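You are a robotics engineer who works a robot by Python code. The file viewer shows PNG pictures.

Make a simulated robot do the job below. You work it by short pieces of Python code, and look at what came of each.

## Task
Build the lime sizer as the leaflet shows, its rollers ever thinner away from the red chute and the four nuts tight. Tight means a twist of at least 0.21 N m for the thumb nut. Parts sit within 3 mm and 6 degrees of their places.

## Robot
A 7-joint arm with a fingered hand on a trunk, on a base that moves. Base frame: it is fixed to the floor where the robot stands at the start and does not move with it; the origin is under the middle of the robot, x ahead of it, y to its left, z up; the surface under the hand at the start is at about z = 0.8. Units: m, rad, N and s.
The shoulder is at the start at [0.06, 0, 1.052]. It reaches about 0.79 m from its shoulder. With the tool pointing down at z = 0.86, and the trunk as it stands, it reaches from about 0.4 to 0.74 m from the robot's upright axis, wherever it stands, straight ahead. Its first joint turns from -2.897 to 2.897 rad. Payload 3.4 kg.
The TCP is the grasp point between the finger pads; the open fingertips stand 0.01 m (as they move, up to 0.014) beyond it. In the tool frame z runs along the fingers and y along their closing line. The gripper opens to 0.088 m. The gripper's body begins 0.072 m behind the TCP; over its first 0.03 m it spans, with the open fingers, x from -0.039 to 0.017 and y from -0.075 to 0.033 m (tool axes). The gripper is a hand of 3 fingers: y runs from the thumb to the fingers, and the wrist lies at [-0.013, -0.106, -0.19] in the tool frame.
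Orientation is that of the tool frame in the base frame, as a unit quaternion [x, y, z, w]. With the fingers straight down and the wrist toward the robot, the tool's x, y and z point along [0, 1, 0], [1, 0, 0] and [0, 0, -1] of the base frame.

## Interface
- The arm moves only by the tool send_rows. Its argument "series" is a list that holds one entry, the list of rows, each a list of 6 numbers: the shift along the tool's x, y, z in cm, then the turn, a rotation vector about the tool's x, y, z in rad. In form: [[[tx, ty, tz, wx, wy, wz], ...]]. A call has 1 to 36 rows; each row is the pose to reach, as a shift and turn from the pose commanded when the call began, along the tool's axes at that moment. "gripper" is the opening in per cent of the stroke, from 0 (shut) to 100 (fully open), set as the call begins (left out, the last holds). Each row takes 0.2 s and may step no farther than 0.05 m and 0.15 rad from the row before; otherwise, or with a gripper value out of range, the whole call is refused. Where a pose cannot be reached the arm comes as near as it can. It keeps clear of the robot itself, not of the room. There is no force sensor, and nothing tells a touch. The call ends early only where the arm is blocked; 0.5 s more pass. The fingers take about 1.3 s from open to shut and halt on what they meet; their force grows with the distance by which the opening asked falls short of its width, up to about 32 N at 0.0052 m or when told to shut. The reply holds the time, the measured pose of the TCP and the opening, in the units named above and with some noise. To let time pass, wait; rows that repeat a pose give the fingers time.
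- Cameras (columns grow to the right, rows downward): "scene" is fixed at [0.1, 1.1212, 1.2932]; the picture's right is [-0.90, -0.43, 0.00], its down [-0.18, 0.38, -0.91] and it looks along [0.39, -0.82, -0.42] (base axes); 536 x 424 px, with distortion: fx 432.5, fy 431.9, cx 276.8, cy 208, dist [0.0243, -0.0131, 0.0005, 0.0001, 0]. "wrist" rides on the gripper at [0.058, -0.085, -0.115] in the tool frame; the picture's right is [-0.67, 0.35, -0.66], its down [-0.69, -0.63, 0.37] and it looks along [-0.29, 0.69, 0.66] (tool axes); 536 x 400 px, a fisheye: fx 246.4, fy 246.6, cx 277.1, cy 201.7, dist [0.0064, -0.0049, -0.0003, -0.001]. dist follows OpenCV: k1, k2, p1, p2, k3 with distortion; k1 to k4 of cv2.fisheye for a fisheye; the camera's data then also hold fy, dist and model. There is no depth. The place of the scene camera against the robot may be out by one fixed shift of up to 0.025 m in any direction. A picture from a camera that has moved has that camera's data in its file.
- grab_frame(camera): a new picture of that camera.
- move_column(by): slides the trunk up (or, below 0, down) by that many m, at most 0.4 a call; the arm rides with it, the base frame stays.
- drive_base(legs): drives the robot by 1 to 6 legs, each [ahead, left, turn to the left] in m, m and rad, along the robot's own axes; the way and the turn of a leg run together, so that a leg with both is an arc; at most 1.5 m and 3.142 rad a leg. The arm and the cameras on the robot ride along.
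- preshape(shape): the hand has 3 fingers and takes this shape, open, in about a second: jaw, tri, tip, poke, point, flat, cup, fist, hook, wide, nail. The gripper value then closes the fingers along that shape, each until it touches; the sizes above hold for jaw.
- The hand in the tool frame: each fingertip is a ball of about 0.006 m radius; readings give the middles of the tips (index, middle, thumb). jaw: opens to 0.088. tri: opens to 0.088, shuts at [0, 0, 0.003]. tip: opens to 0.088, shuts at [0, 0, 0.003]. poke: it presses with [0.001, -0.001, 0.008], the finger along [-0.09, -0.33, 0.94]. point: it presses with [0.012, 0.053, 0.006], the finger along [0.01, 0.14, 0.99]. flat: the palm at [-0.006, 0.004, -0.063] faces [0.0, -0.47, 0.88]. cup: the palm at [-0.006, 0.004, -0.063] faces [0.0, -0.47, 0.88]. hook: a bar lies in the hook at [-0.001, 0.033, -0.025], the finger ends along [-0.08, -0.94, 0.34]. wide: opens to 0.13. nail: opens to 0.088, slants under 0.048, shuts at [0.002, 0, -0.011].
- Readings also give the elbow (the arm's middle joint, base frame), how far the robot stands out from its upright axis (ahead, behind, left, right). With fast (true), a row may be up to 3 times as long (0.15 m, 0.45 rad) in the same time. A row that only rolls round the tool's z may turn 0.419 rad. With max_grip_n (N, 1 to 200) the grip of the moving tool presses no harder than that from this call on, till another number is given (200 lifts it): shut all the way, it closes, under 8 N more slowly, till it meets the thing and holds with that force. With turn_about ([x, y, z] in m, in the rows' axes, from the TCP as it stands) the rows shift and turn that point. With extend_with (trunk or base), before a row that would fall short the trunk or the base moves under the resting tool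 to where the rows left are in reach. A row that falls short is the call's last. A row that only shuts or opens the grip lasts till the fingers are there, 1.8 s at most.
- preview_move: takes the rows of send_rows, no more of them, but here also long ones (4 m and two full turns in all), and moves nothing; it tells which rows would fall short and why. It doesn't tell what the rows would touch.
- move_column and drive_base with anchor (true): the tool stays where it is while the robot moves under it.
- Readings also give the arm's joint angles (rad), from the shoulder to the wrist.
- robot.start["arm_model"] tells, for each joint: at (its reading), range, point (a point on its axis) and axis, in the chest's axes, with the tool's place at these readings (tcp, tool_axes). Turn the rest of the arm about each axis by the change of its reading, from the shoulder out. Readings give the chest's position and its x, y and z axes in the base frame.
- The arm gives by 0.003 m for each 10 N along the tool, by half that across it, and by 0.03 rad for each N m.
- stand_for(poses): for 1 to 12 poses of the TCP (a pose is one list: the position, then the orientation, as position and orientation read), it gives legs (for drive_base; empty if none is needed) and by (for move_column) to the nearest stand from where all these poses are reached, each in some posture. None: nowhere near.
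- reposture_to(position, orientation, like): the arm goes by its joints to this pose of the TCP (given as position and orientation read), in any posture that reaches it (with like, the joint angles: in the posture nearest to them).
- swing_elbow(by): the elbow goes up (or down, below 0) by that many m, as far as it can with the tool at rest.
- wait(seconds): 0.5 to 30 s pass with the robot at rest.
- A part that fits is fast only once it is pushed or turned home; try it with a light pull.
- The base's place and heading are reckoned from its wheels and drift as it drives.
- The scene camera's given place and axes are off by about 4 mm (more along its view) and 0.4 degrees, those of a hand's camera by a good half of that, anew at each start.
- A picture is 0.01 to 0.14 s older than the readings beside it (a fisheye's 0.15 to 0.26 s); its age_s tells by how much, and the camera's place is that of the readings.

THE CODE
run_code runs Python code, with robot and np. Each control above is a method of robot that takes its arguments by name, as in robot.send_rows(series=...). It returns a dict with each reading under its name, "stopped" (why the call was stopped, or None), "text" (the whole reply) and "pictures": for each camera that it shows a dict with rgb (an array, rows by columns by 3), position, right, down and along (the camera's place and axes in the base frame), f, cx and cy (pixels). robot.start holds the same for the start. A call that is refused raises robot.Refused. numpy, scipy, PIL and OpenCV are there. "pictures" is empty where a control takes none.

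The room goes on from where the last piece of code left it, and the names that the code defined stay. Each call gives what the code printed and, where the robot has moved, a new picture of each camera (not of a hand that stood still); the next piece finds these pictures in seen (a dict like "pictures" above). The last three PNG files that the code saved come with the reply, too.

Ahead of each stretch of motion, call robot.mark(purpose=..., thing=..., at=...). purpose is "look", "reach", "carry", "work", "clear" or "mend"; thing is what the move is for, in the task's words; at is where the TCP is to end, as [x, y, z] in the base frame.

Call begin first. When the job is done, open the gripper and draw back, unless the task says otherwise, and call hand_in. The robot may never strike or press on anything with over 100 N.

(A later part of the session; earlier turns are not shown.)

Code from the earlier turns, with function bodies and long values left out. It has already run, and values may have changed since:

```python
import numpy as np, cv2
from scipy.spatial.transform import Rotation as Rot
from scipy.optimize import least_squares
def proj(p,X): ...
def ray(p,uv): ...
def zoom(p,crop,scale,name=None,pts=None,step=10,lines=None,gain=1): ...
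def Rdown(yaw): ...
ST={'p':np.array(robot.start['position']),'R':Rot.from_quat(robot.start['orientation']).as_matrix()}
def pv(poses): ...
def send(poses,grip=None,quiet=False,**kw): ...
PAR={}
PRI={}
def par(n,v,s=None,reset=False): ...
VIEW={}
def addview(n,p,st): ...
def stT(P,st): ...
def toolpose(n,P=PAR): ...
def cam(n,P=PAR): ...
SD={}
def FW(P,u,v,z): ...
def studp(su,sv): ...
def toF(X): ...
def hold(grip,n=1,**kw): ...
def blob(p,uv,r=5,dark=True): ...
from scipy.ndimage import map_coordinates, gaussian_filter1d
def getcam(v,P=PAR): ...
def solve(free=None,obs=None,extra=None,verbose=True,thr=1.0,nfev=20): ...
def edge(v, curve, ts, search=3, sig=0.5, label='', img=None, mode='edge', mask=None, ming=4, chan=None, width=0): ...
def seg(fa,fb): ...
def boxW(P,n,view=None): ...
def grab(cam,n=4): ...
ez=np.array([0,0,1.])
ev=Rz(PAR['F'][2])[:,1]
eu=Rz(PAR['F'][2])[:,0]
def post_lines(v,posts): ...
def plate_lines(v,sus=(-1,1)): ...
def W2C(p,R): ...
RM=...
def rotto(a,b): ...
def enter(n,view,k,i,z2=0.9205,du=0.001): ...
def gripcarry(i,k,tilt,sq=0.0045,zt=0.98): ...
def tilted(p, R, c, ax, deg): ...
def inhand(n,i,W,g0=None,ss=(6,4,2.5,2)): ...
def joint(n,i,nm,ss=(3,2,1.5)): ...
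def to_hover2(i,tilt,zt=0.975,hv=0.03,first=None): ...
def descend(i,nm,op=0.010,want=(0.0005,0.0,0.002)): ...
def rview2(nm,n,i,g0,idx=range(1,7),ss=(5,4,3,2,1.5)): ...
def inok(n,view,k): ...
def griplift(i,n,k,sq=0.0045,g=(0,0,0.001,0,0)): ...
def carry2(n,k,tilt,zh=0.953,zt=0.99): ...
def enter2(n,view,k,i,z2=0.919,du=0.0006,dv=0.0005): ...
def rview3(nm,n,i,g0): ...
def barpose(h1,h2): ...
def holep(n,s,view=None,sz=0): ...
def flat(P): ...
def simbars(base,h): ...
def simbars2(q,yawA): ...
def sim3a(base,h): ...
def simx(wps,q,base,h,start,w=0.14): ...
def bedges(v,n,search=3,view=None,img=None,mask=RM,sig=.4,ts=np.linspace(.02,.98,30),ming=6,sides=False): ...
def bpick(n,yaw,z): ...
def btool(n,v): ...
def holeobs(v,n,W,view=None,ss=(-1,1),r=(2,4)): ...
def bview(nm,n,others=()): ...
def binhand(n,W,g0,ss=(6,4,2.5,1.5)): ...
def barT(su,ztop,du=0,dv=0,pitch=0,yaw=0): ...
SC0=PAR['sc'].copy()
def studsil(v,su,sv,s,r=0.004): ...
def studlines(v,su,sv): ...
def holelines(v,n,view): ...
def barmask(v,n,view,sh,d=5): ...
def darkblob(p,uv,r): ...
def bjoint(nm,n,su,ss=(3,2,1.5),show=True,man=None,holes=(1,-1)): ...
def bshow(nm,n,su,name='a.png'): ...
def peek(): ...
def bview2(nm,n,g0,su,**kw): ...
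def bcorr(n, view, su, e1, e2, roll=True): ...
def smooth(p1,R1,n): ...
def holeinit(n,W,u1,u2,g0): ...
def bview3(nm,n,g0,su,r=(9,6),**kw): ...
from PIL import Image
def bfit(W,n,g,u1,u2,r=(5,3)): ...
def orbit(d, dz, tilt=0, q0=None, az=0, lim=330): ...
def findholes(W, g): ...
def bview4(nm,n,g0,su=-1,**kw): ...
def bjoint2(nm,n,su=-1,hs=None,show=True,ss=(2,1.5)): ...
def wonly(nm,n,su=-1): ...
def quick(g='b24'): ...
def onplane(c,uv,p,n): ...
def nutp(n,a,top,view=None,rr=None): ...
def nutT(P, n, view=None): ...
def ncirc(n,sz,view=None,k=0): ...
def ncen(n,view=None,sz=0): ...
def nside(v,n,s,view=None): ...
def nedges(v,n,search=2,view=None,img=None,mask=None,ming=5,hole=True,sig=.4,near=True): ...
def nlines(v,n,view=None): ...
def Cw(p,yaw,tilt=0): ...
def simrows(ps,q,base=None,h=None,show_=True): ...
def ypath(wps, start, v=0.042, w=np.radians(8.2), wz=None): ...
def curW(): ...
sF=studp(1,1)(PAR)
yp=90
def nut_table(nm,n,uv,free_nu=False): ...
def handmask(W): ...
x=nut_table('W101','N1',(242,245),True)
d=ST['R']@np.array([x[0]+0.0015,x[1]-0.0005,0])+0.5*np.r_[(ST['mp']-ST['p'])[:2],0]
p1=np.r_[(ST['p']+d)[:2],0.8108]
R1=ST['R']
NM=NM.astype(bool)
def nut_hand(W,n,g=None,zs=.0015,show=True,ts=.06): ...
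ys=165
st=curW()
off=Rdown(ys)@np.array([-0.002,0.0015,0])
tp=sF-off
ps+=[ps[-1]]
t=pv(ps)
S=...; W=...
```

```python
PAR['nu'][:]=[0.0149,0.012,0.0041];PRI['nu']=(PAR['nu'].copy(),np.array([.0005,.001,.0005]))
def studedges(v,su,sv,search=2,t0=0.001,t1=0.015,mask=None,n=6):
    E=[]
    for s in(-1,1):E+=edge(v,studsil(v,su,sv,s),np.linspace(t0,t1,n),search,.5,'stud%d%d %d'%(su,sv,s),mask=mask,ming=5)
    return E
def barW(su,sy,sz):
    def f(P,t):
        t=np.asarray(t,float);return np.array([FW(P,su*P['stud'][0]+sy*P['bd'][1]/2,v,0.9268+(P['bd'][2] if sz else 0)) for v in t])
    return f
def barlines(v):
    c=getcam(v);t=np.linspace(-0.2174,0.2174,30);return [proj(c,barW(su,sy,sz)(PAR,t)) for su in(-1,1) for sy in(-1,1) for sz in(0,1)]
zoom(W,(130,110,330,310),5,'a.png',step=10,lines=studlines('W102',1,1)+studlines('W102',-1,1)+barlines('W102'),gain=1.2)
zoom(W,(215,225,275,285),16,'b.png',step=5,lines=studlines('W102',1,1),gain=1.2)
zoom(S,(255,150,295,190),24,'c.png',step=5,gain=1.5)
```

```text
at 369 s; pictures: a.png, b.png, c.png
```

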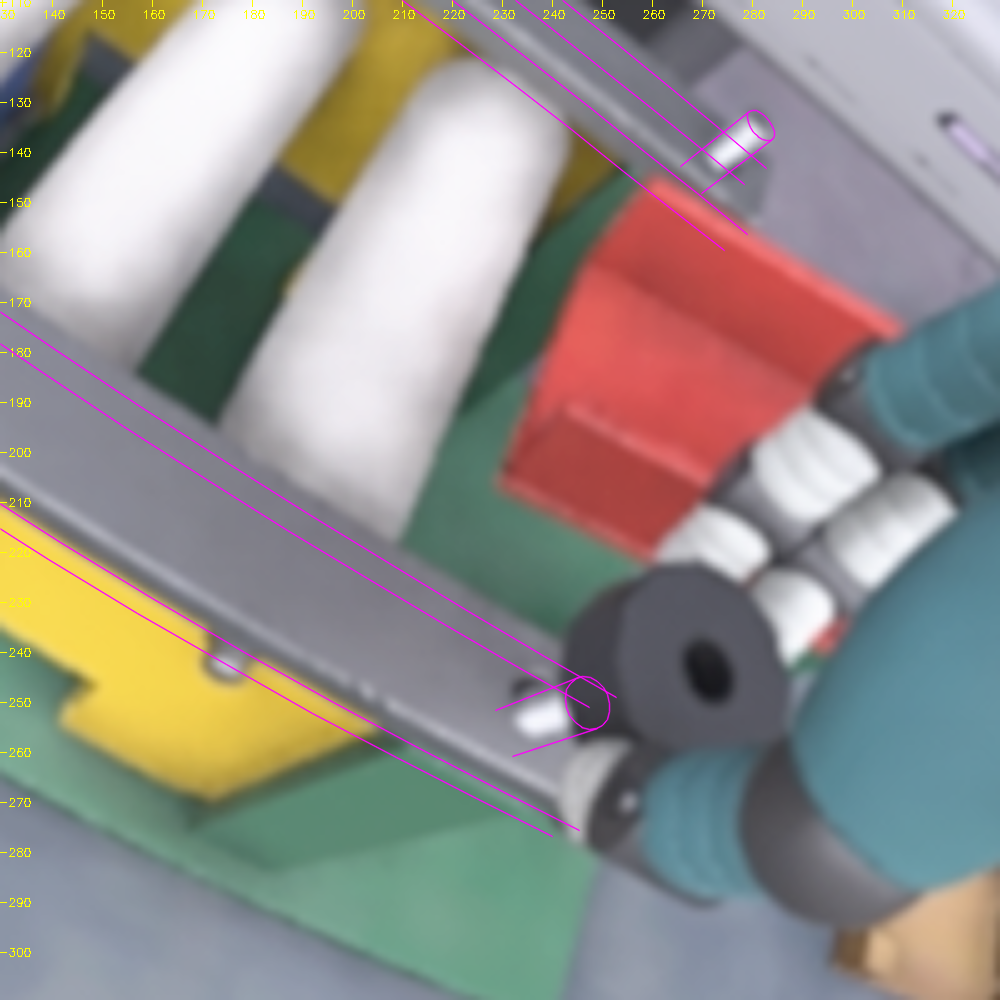

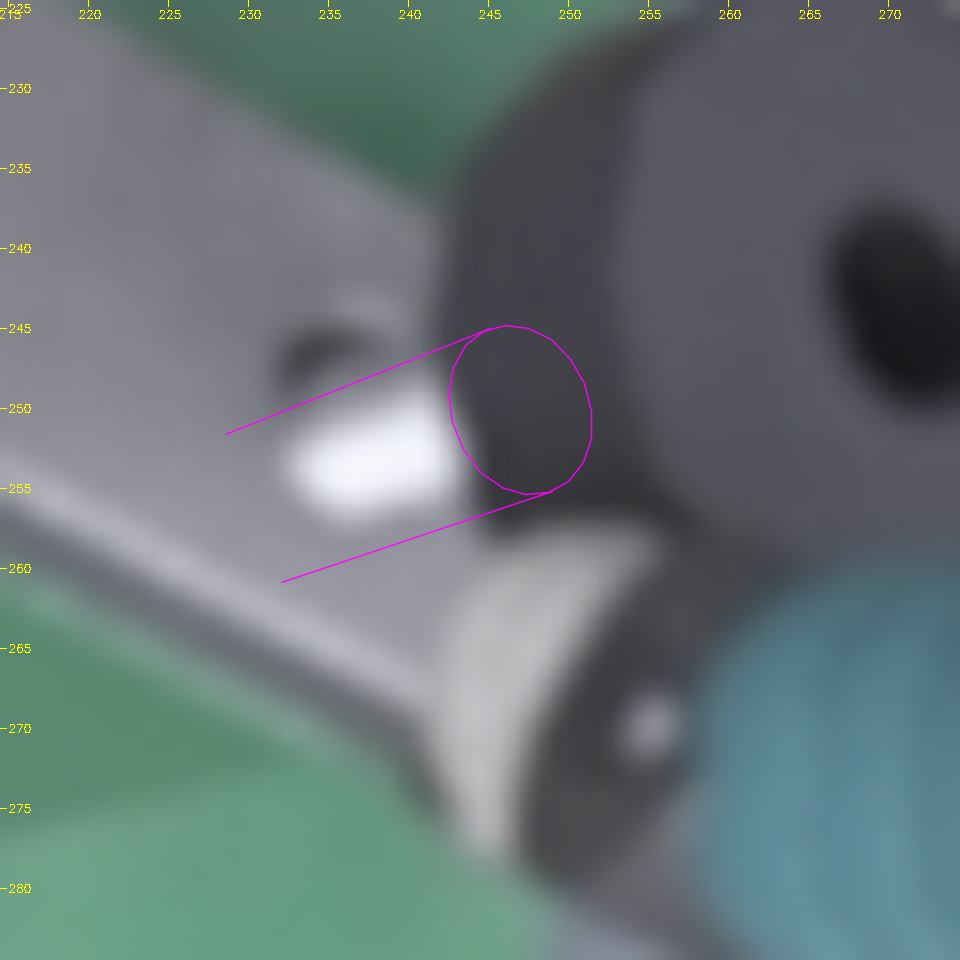

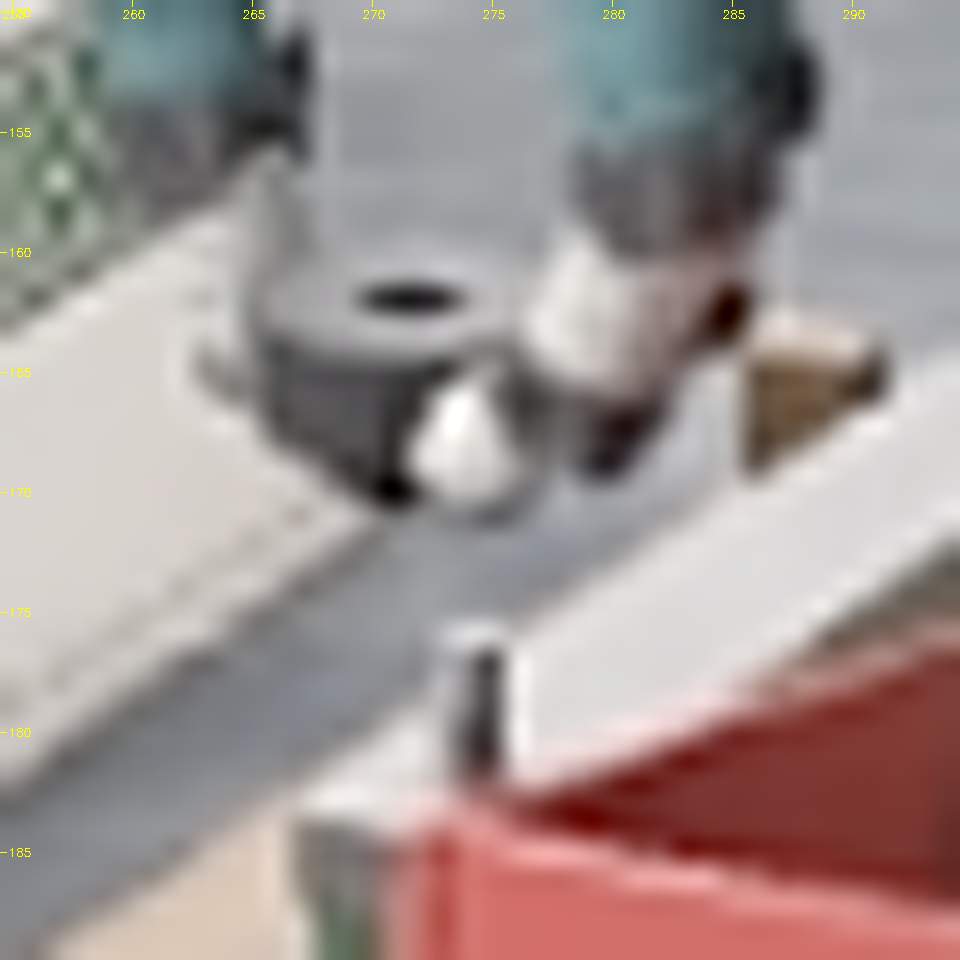

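```python
for k in ['post','plate','yd','yp','nt','nd','slot','slotv','rl','he','div','dd']:print(k,PAR[k])
ims=[]
for n in ['W49','W51','W59','W102']:
    ims.append(zoom(VIEW[n]['p'],(0,0,400,400),2,None,step=20,lines=post_lines(n,[(1,1),(-1,1)])+plate_lines(n)))
Image.fromarray(np.vstack([np.hstack(ims[:2]),np.hstack(ims[2:])])).save('a.png')
```

```text
post [0.0117 0.1882 0.211  0.9265 0.0044]
plate [ 0.0896  0.2997 -0.219   0.8057]
yd [0.3893 0.0072 0.1184]
yp [0.0654 0.0738 0.9268]
nt [-0.001  -0.0001  0.0539  0.0048]
nd [0.0244 0.0051]
slot [0.0643 0.008  0.8182]
slotv [ 0.1619  0.0536 -0.0543 -0.1625]
rl [0.063 0.078 0.004]
he [ 0.0017 -0.003  -0.003   0.0031 -0.0058  0.0017]
div [0.0595 0.8525]
dd [0.121  0.0051 0.0479]
at 369 s; pictures: a.png
```

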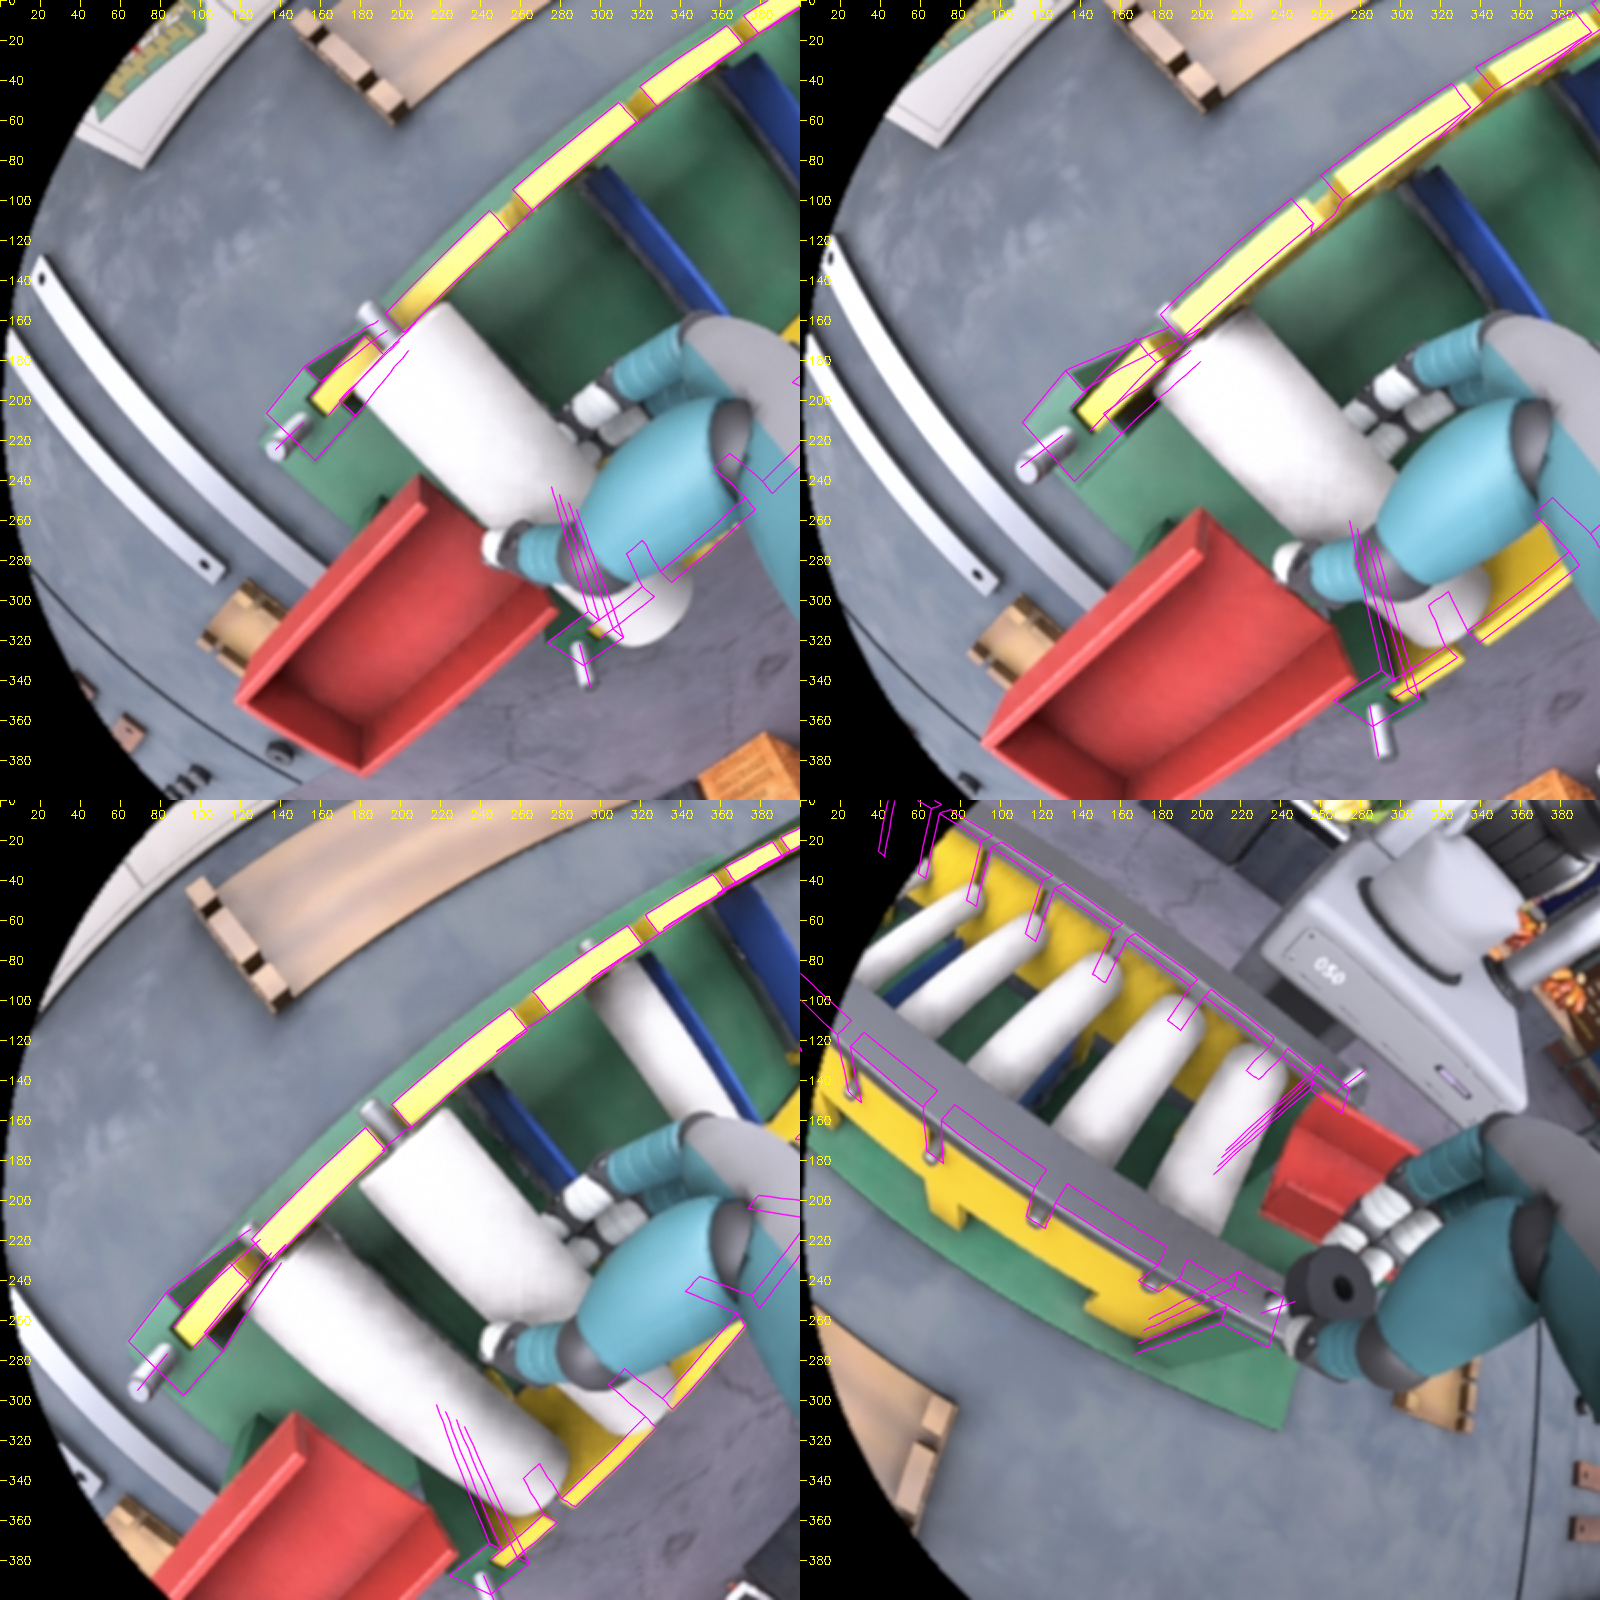

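```python
def studz(su,sv,z):
    return lambda P:FW(P,su*P['stud'][0],sv*P['stud'][1],z)
par('bo',[0,0,0,0],[.0007]*4,reset=True)
def barE(v,su,search=2.5,mask=None,vs=(-0.21,0.21),n=22,which=None):
    E=[];cu=toF(getcam(v)['position'])[0]
    for sy in(-1,1):
        def f(P,t,sy=sy):
            t=np.asarray(t,float);o=P['bo'][[0,1]] if su<0 else P['bo'][[2,3]]
            return np.array([FW(P,su*P['stud'][0]+sy*P['bd'][1]/2+(o[0]+o[1])/2+(o[0]-o[1])/2*v_/0.2034,v_,0.9348) for v_ in t])
        if which is None or sy in which:E+=edge(v,f,np.linspace(*vs,n),search,.6,'bar%d %d'%(su,sy),mask=mask,ming=5)
    return E
def baseE(v,search=2.5,mask=None):
    E=[];c=lambda a,b:(lambda P:FW(P,a*P['plate'][0],P['plate'][1 if b>0 else 2],P['plate'][3]))
    cf=toF(getcam(v)['position'])
    s=1 if cf[0]>0 else -1
    E+=edge(v,seg(c(s,-1),c(s,1)),np.linspace(.02,.98,25),search,.8,'base side',mask=mask,ming=5)
    return E
def nutmask(n,d=5):
    m=np.zeros((400,536),np.uint8);cv2.fillConvexPoly(m,cv2.convexHull(np.vstack(nlines('tool',n)).astype(np.int32)),1);return cv2.dilate(m,np.ones((d,d),np.uint8)).astype(bool)
def nut_off(nm,n,su,sv,H=0.016):
    o,R=boxW(PAR,n,nm);b=o+R@np.array([0,0,H]);d=b-studp(su,sv)(PAR);ax=R[:,2]
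    print('nut bottom vs stud top (u,v,z) mm',np.round(1000*np.array([d@eu,d@ev,d@ez]),2),'tilt',np.round(np.degrees([ax@eu,ax@ev]),1));return d
nm='W102';n='m2';PRI['v_'+nm]=(np.zeros(6),np.array([.002]*3+[.004]*3));PAR['v_'+nm][:]=0
print(proj(cam(nm),studz(1,1,0.9348)(PAR)),proj(cam('SW102'),studp(1,1)(PAR)))
par(n,[-0.0005,0,-0.005,0,0,0],[.004,.004,.003,.03,.03,1e-4],reset=True)
uw=blob(W,(271,244),8);us=blob(S,(271.6,162),2);print(uw,us)
M=RM|nutmask(n)
base=[('tool',ncen(n),uw,.25,'c'),('S'+nm,ncen(n,nm),us,.15,'Sc'),(nm,studz(1,1,0.9348),np.array([236.9,252.3]),.4,'sb')]
solve(['v_'+nm,n],base,[],verbose=False)
for s in(3,2):
    E=base+nedges('tool',n,1.5,img=W['rgb'],mask=NM,ming=4)+barE(nm,1,s,M,which=(-1,))+studedges(nm,-1,1,s)+baseE(nm,s,M)
    solve(['v_'+nm,n,'bo','nu'],E,[],verbose=s==2,thr=.5)
print(PAR['v_'+nm],PAR['bo'],PAR['nu']);print(n,np.round(PAR[n][:3]*1000,1),np.round(np.degrees(PAR[n][3:5]),1));d=nut_off(nm,n,1,1)
zoom(W,(0,100,330,330),4,'a.png',step=10,lines=studlines('W102',1,1)+studlines('W102',-1,1)+barlines('W102')+nlines('tool',n),gain=1.2)
zoom(S,(255,150,295,190),24,'c.png',step=5,gain=1.5,lines=nlines('SW102','m2','W102')+studlines('SW102',1,1))
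```

```text
[235.2529 254.4617] [273.8867 176.111 ]
[271.1782 244.248 ] [271.5791 162.    ]
rms 0.557
   edge W102 stud-11 -1 5 1.93 0.77
   edge W102 stud-11 1 5 -0.73 0.05
[ 0.0018 -0.0001 -0.0018  0.0021  0.0024  0.0012] [ 0.      0.     -0.0009 -0.0004] [0.0146 0.0113 0.004 ]
m2 [ 0.2 -1.  -5.8] [0.9 2. ]
nut bottom vs stud top (u,v,z) mm [ 7.04 -3.4  14.83] tilt [ 0.5 -2.1]
at 369 s; pictures: a.png, c.png
```

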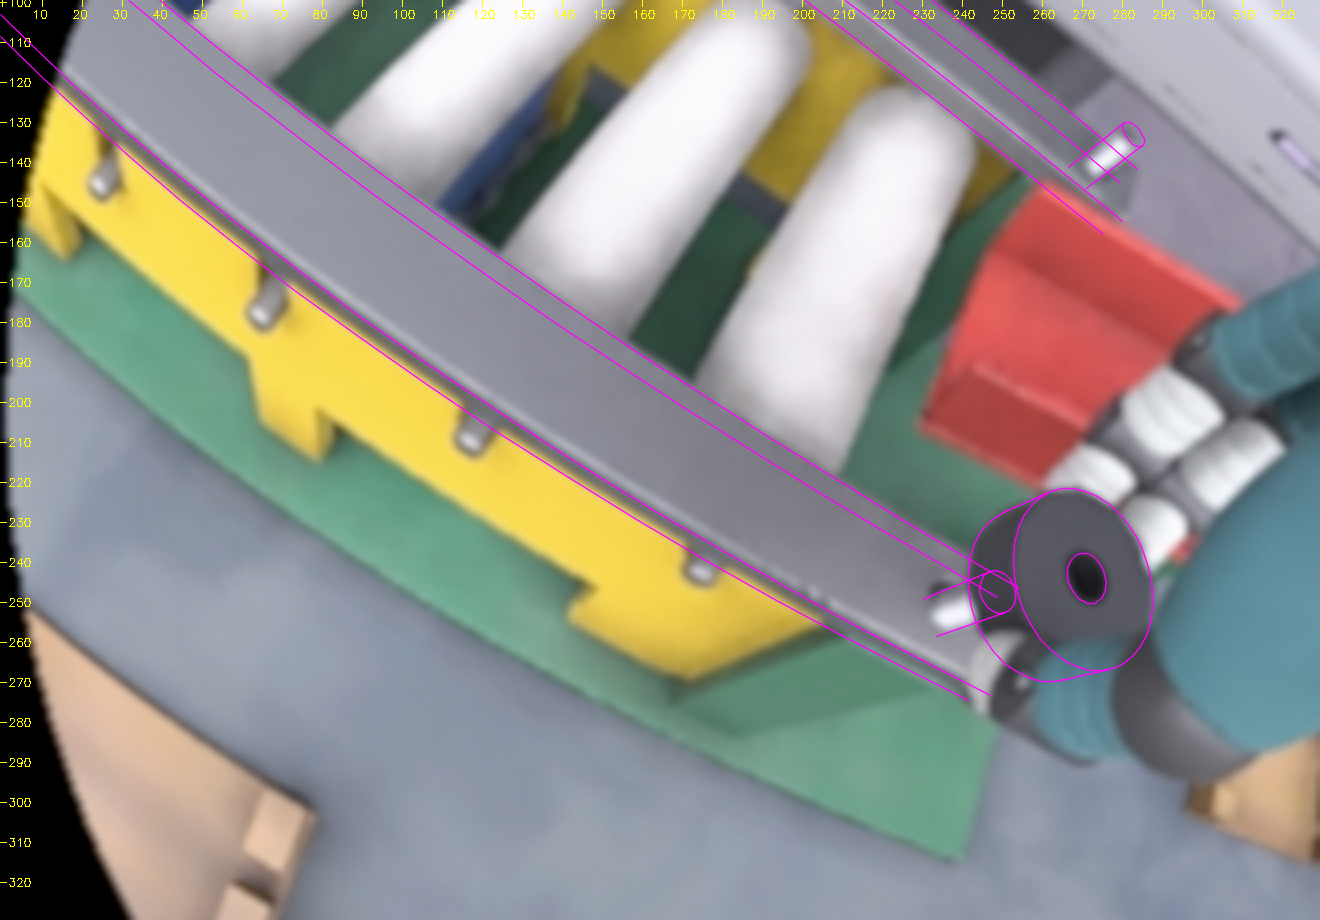

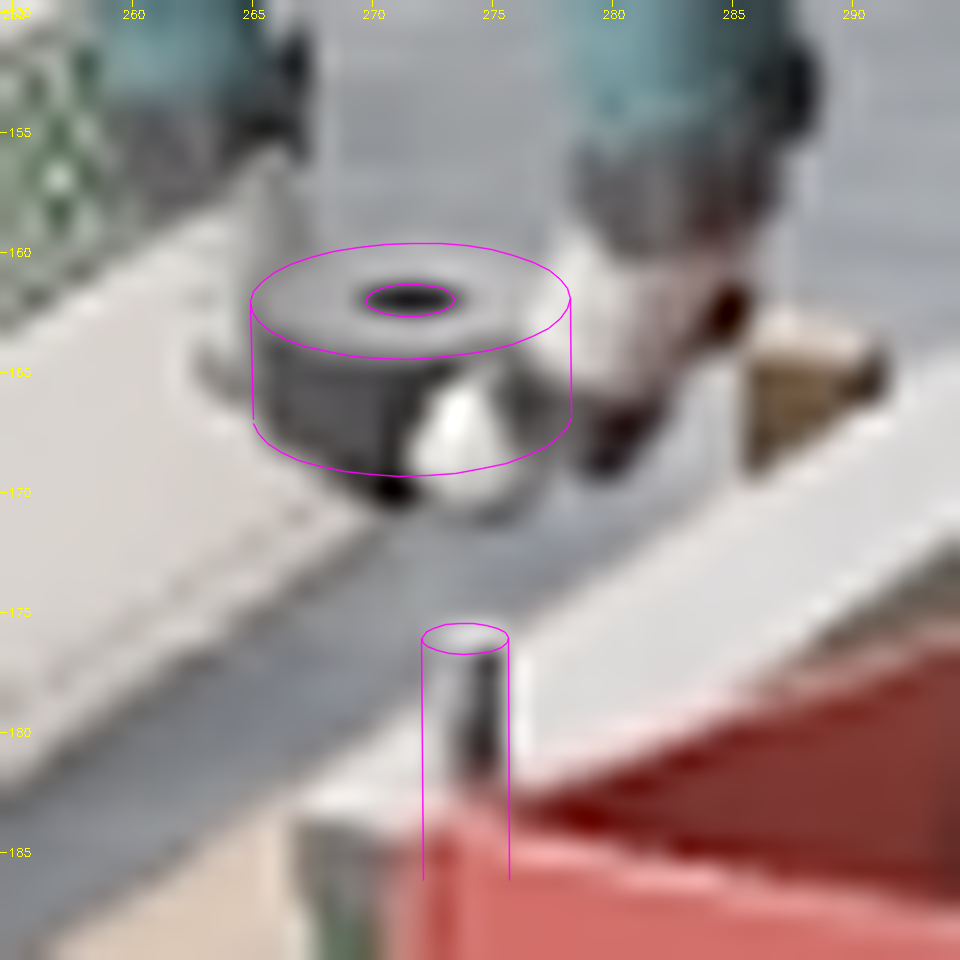

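```python
R_,o=stT(PAR,5)
dd=-(0.007*eu-0.0031*ev+0.0115*ez)+0.5*(ST['mp']-ST['p'])
p1=ST['p']+R_.T@dd;R1=ST['R']
send(smooth(p1,R1,4)+[(p1,R1)]);print(ST['r']['fingertips'])
def nview(nm,n,g,su,sv,ref=None,sb=None,Sdet=True):
    W=grab('wrist',8);S=grab('scene',10);addview(nm,W,ST['st']);addview('S'+nm,S,ST['st']);PAR['sc']=SC0.copy()
    if ref is not None:PAR['v_'+nm]=PAR['v_'+ref].copy();PRI['v_'+nm]=(PAR['v_'+ref].copy(),np.array([.0007]*3+[.002]*3))
    else:PRI['v_'+nm]=(np.zeros(6),np.array([.002]*3+[.004]*3))
    par(n,g,[.002,.002,.001,.03,.03,1e-4],reset=True);return W,S
W,S=nview('W103','m3',PAR['m2'],1,1,'W102')
zoom(W,(130,110,330,310),5,'a.png',step=10,lines=studlines('W103',1,1)+studlines('W103',-1,1)+barlines('W103')+nlines('tool','m3'),gain=1.2)
zoom(S,(255,150,295,190),24,'c.png',step=5,gain=1.5,lines=nlines('SW103','m3','W103')+studlines('SW103',1,1))
```

```text
t 369.8 stopped None pos [0.4823, 0.3203, 0.9667] cmd [0.4814 0.3195 0.967 ] dp mm [ 0.9  0.8 -0.3] drot deg [-0.04 -0.32  0.03] gap 0.0224 
 q [0.049, 0.871, -0.012, 1.075, 0.124, 1.826, -2.964] base [0.0071, 0.3523, -0.032] chest [0.006, 0.3502, 1.0966]
[[0.0043, 0.0157, 0.0032], [-0.0084, 0.0148, 0.0042], [-0.0008, -0.02, 0.0016]]
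at 370 s; pictures: scene, wrist, a.png, c.png
```

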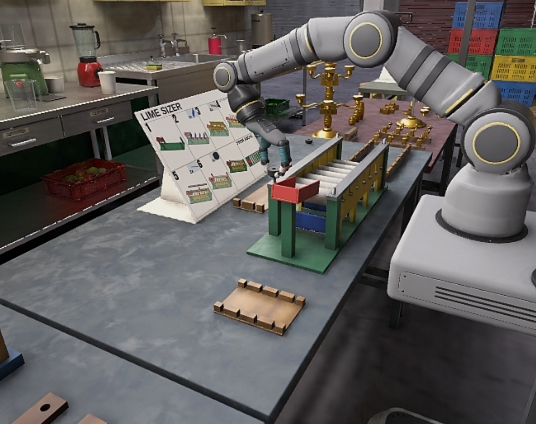

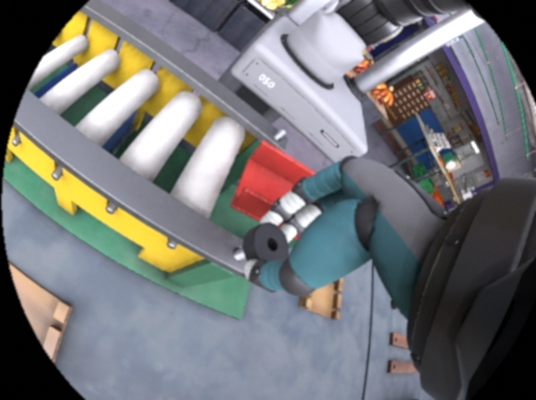

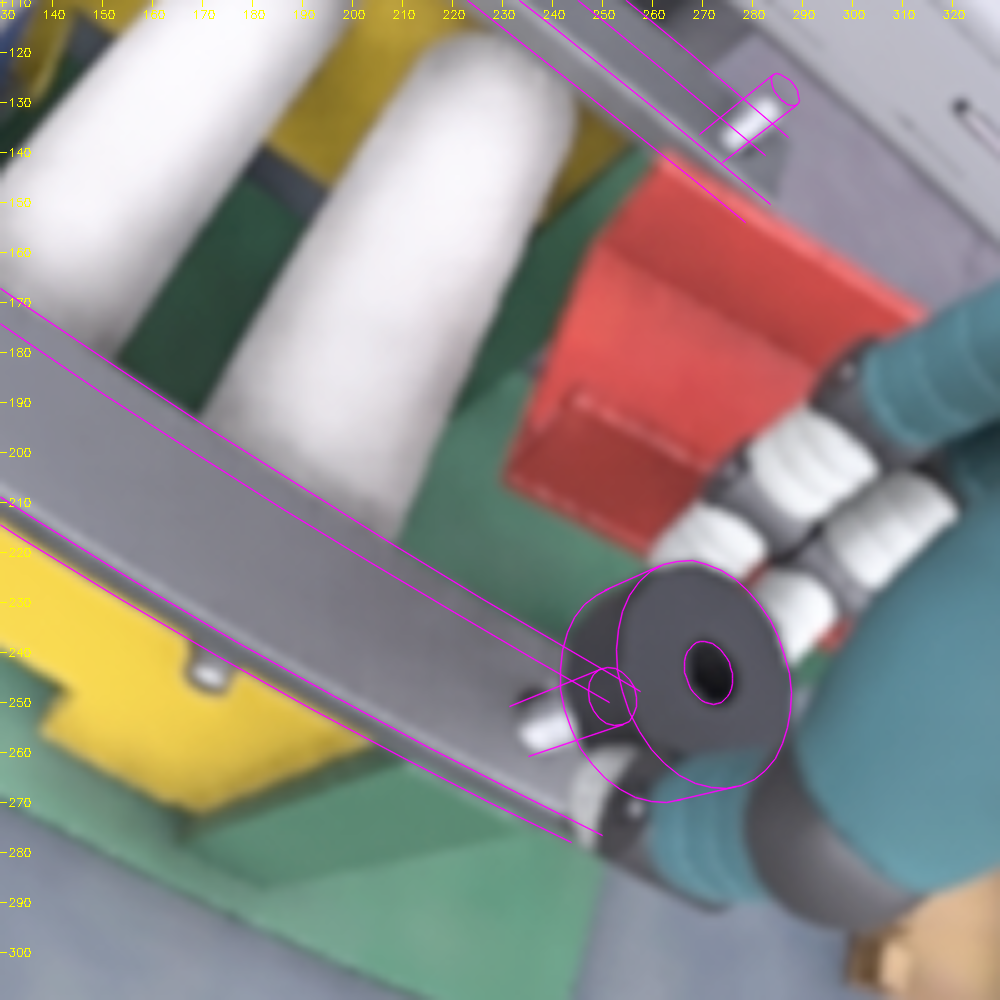

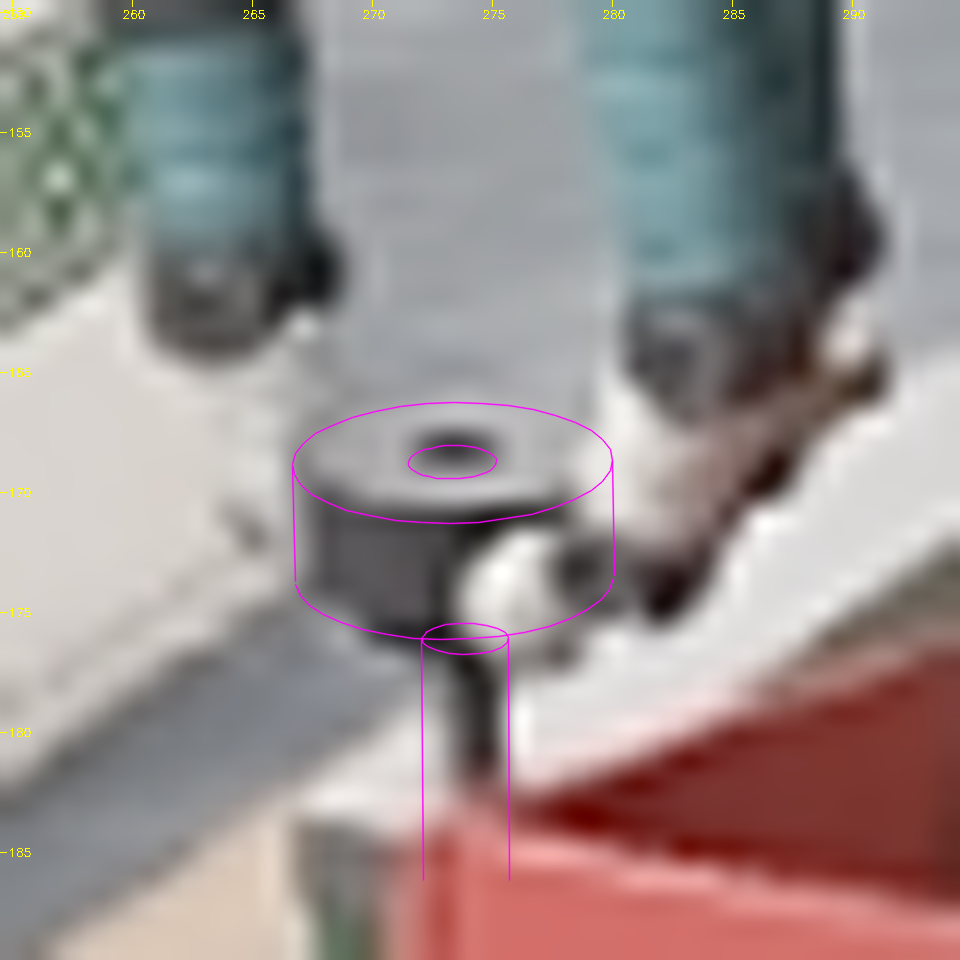

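```python
nm='W103';n='m3'
W0_=VIEW['W102']['p']
# track stud base between the two views
g0=W0_['rgb'].astype(np.float32).mean(2);g1=W['rgb'].astype(np.float32).mean(2)
def track(g0,g1,u0,u1,box=(-8,-8,2,8),scale=1.0):
    xs,ys=np.meshgrid(np.arange(box[0],box[2]+.1,.5),np.arange(box[1],box[3]+.1,.5))
    T=map_coordinates(g0,[u0[1]+ys,u0[0]+xs],order=1);T=(T-T.mean())/T.std()
    def f(u):
        I=map_coordinates(g1,[u[1]+ys*scale,u[0]+xs*scale],order=1);return ((I-I.mean())/I.std()-T).ravel()
    return least_squares(f,u1,diff_step=1e-3).x
pb=proj(cam(nm),studz(1,1,0.9348)(PAR));sb=track(g0,g1,np.array([236.9,252.3]),pb,scale=1.07);print(pb,sb)
uw=blob(W,(271,244),8);us=blob(S,(273.6,168.2),2);print(uw,us)
M=RM|nutmask(n)
base=[('tool',ncen(n),uw,.25,'c'),('S'+nm,ncen(n,nm),us,.15,'Sc'),(nm,studz(1,1,0.9348),sb,.4,'sb')]
solve(['v_'+nm,n],base,[],verbose=False)
for s in(2,1.5):
    E=base+nedges('tool',n,1.5,img=W['rgb'],mask=NM,ming=4)+barE(nm,1,s,M,which=(-1,))+baseE(nm,s,M)
    solve(['v_'+nm,n],E,[],verbose=s==1.5,thr=.4)
print(PAR['v_'+nm],PAR['bo'],PAR['nu']);print(n,np.round(PAR[n][:3]*1000,1),np.round(np.degrees(PAR[n][3:5]),1));d=nut_off(nm,n,1,1)
zoom(W,(215,210,305,290),12,'b.png',step=5,lines=studlines(nm,1,1)+nlines('tool',n),gain=1.2)
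zoom(S,(255,150,295,190),24,'c.png',step=5,gain=1.5,lines=nlines('S'+nm,n,nm)+studlines('S'+nm,1,1))
```

```text
[238.8157 253.7501] [238.18   254.8717]
[272.0314 244.7611] [273.4262 168.2188]
rms 0.256
   edge tool m3 bot 6 -0.35 0.27
[ 0.0013 -0.0002 -0.0012  0.0027  0.0023  0.0021] [ 0.      0.     -0.0009 -0.0004] [0.0146 0.0113 0.004 ]
m3 [-0.1 -1.3 -6.4] [1.6 2.6]
nut bottom vs stud top (u,v,z) mm [0.23 1.23 3.04] tilt [ 0.9 -2.9]
at 370 s; pictures: b.png, c.png
```

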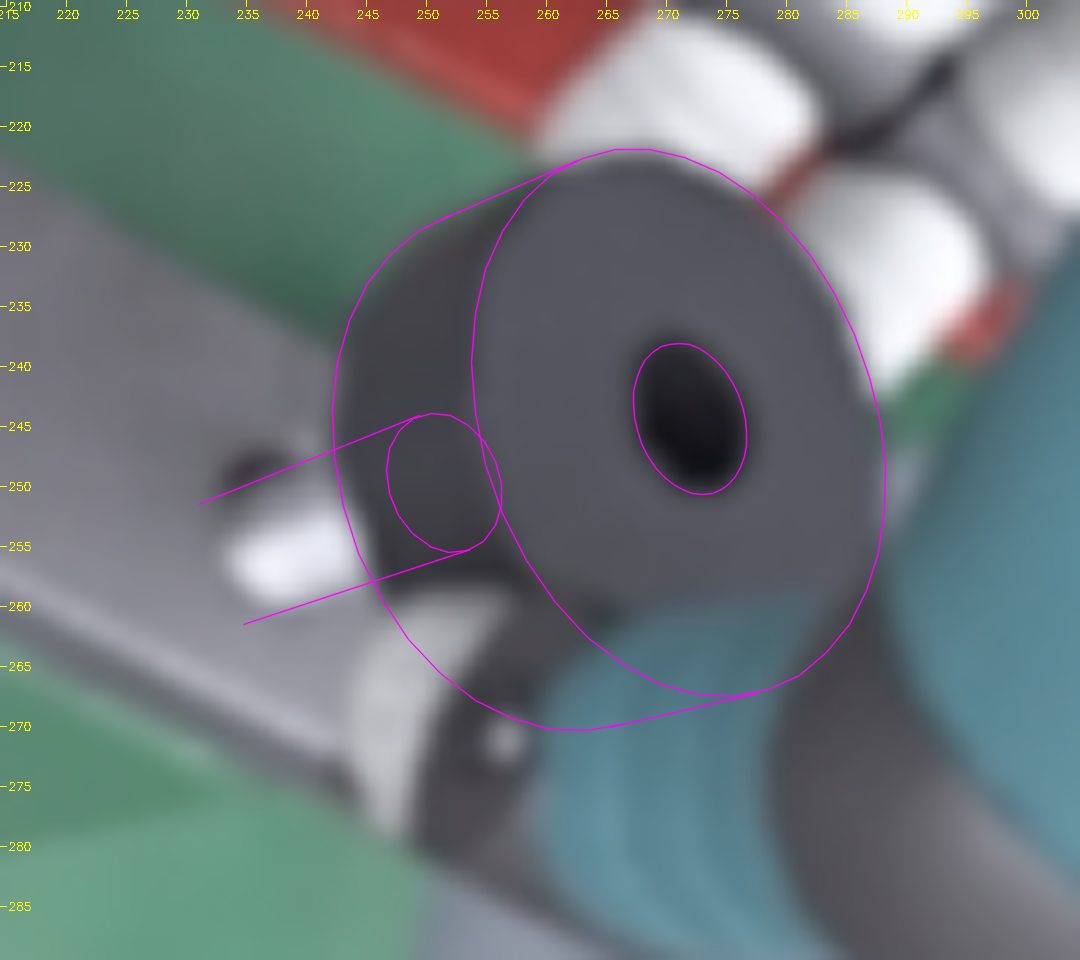

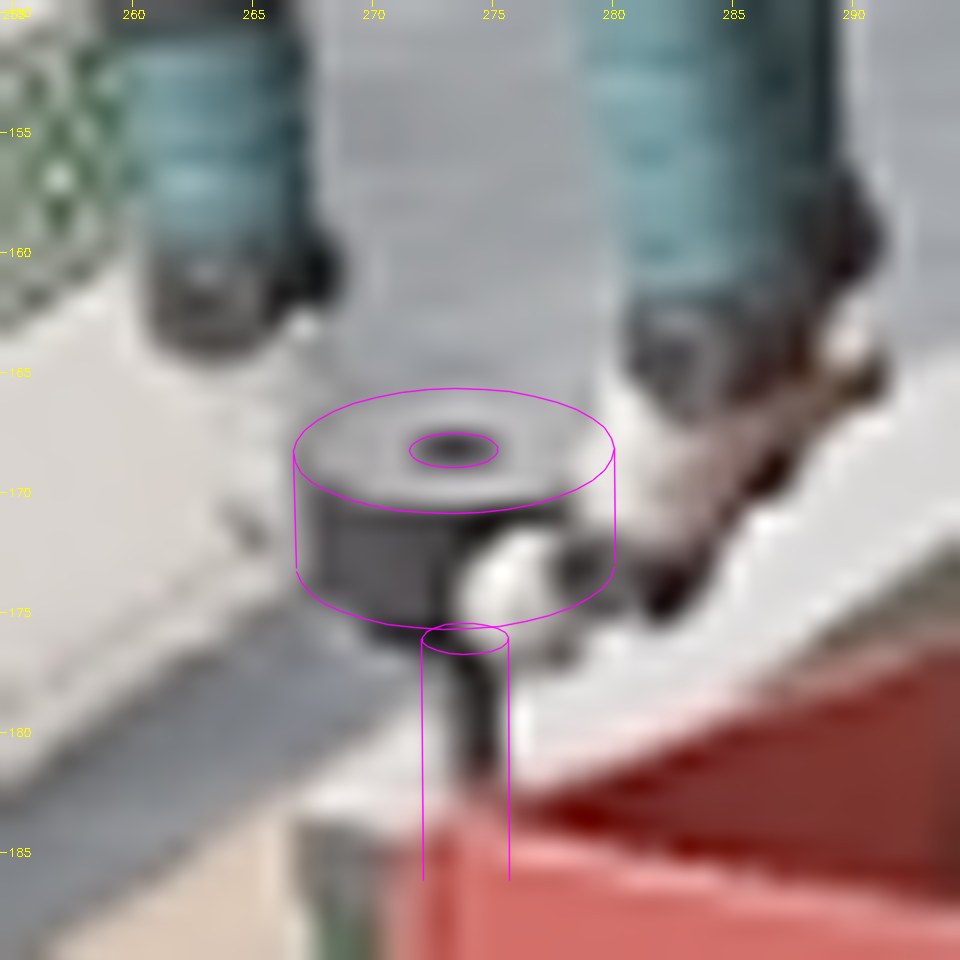

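```python
def nut_move(nm,n,su,sv,dz,k=0.7,H=0.016,e=(0,0)):
    o,R=boxW(PAR,n,nm);b=o+R@np.array([0,0,H]);D=Rot.from_rotvec(k*Rot.from_matrix(rotto(R[:,2],-ez)).as_rotvec()).as_matrix()
    tt,_=toolpose(nm);T=studp(su,sv)(PAR)+dz*ez+e[0]*eu+e[1]*ev;R_,_=stT(PAR,ST['st'])
    return ST['p']+R_.T@(T+D@(tt-b)-tt),R_.T@D@R_@ST['R']
pa,R1=nut_move('W103','m3',1,1,0.0015);p1=pa+[0,0,-0.005];print(pa-ST['p'])
robot.mark(purpose='carry',thing='thumb nut',at=p1.tolist())
send([(pa,R1),((pa+p1)/2,R1),(p1,R1),(p1,R1)]);print(ST['r']['fingertips'])
W,S=nview('W104','m4',PAR['m3'],1,1,'W103');nm='W104';n='m4'
zoom(W,(215,210,305,290),12,'b.png',step=5,lines=studlines(nm,1,1)+nlines('tool',n),gain=1.2)
zoom(S,(255,150,295,190),24,'c.png',step=5,gain=1.5,lines=nlines('S'+nm,n,nm)+studlines('S'+nm,1,1))
d=nut_off(nm,n,1,1)
```

```text
[-0.0002 -0.0016 -0.0015]
t 371.1 stopped None pos [0.4816, 0.3183, 0.9607] cmd [0.4812 0.3179 0.9605] dp mm [0.4 0.4 0.2] drot deg [-0.13  0.33 -0.05] gap 0.0215 
 q [0.112, 0.906, 0.075, 1.047, 0.091, 1.841, -2.958] base [0.0071, 0.3523, -0.032] chest [0.0062, 0.35, 1.0966]
[[0.0043, 0.0157, 0.0032], [-0.0105, 0.0154, 0.0037], [-0.0001, -0.0197, 0.0025]]
nut bottom vs stud top (u,v,z) mm [-0.06 -0.31 -1.38] tilt [-0.1 -0.8]
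at 371 s; pictures: scene, wrist, b.png, c.png
```

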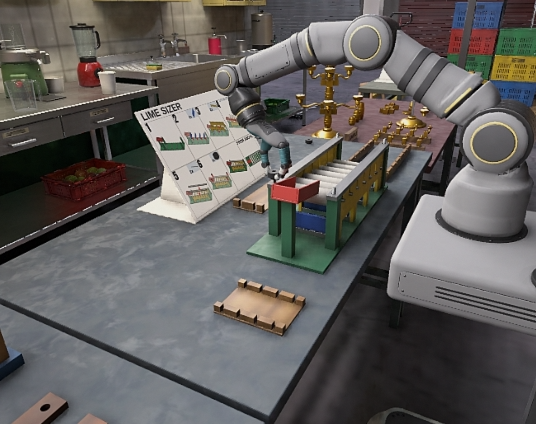

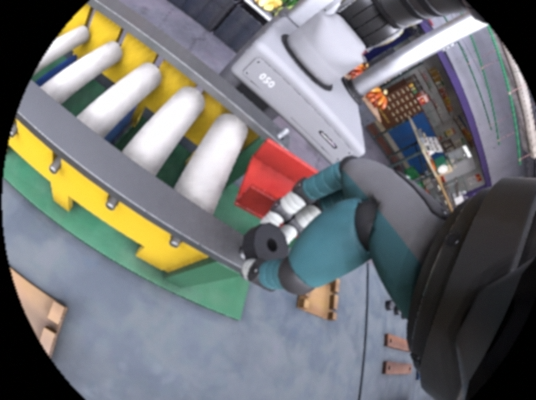

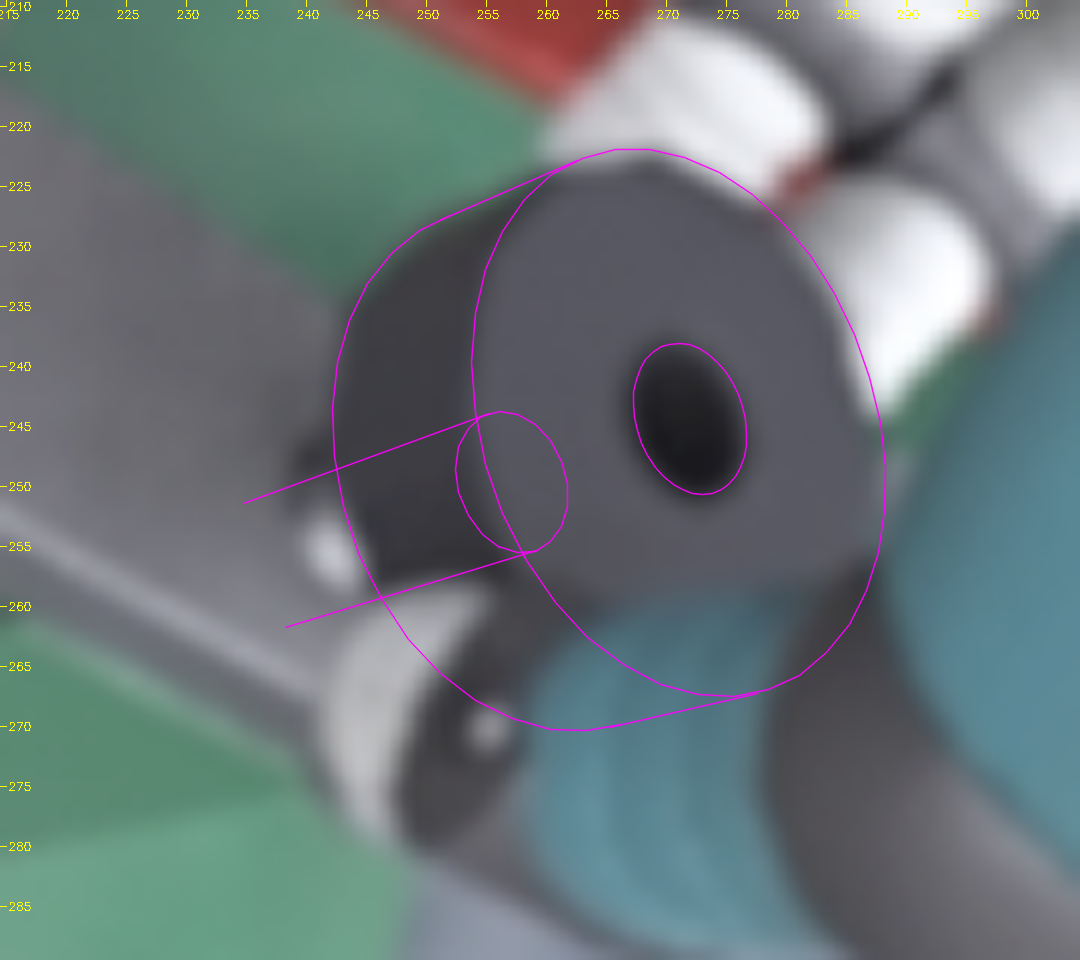

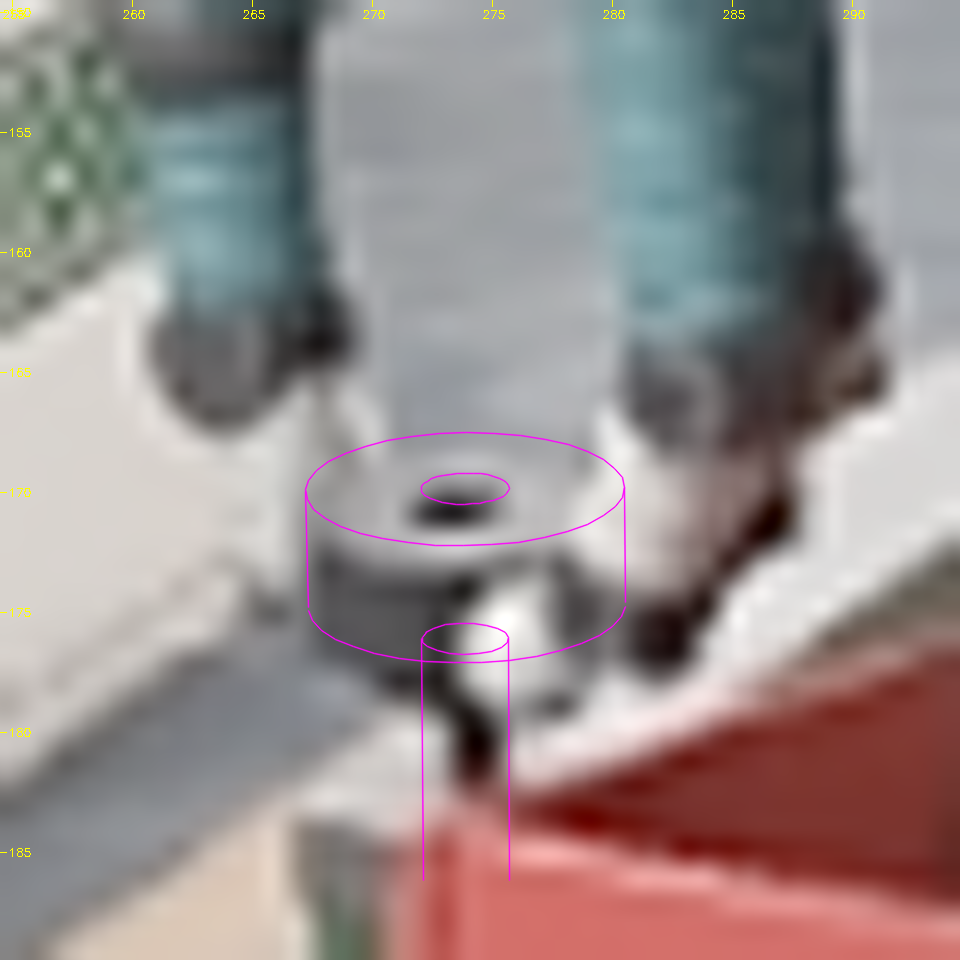

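```python
def nfit(nm,n,su,sv,hs,show=True,crop=None):
    W=VIEW[nm]['p'];S=VIEW['S'+nm]['p'];uw=blob(W,proj(getcam('tool'),PAR[n][:3]),8);us=None if hs is None else blob(S,hs,2)
    M=RM|nutmask(n);base=[('tool',ncen(n),uw,.25,'c')]+([] if hs is None else [('S'+nm,ncen(n,nm),us,.15,'Sc')])
    for s in(2.5,1.5):
        E=base+nedges('tool',n,1.5,img=W['rgb'],mask=NM,ming=4)+barE(nm,su,s,M,which=(-1 if toF(cam(nm)['position'])[0]>su*0.07 else 1,))+baseE(nm,s,M)
        solve(['v_'+nm,n],E,[],verbose=False)
    print('uw',np.round(uw,2),'us',us if us is None else np.round(us,2),n,np.round(PAR[n][:3]*1000,1),np.round(np.degrees(PAR[n][3:5]),1));d=nut_off(nm,n,su,sv)
    if show:
        u,v=proj(cam('S'+nm),studp(su,sv)(PAR)).astype(int)
        a=zoom(W,(220,205,300,285),10,None,step=10,lines=studlines(nm,su,sv)+nlines('tool',n),gain=1.2);b=zoom(S,(u-20,v-24,u+20,v+16),20,None,step=5,gain=1.5)
        Image.fromarray(np.hstack([a,b])).save('a.png')
    return d
nfit('W104','m4',1,1,(273.4,170.8),False)
p0=ST['p'].copy();p1=p0+[0,0,-0.004]
send([((p0+p1)/2,R1),(p1,R1),(p1,R1)]);print(ST['r']['fingertips'])
W,S=nview('W105','m5',PAR['m4'],1,1,'W104');d=nfit('W105','m5',1,1,(273.4,171.8))
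```

```text
uw [271.6  245.23] us [273.35 170.78] m4 [-0.4 -1.1 -5.6] [0.8 4. ]
nut bottom vs stud top (u,v,z) mm [ 0.4   0.16 -3.24] tilt [-1.2 -1.9]
t 372.0 stopped None pos [0.4827, 0.318, 0.9564] cmd [0.4812 0.3179 0.9565] dp mm [ 1.5  0.1 -0.1] drot deg [-0.06  0.24 -0.06] gap 0.0214 
 q [0.113, 0.909, 0.075, 1.056, 0.091, 1.829, -2.96] base [0.0071, 0.3523, -0.032] chest [0.0063, 0.35, 1.0967]
[[0.007, 0.016, 0.0025], [-0.0088, 0.0156, 0.0031], [0.0005, -0.0199, 0.0013]]
uw [271.42 245.14] us [273.95 172.42] m5 [ 0.2 -1.9 -6.4] [1.  4.2]
nut bottom vs stud top (u,v,z) mm [ 0.01 -1.87 -7.86] tilt [-1.1 -2.2]
at 372 s; pictures: scene, wrist, a.png
```

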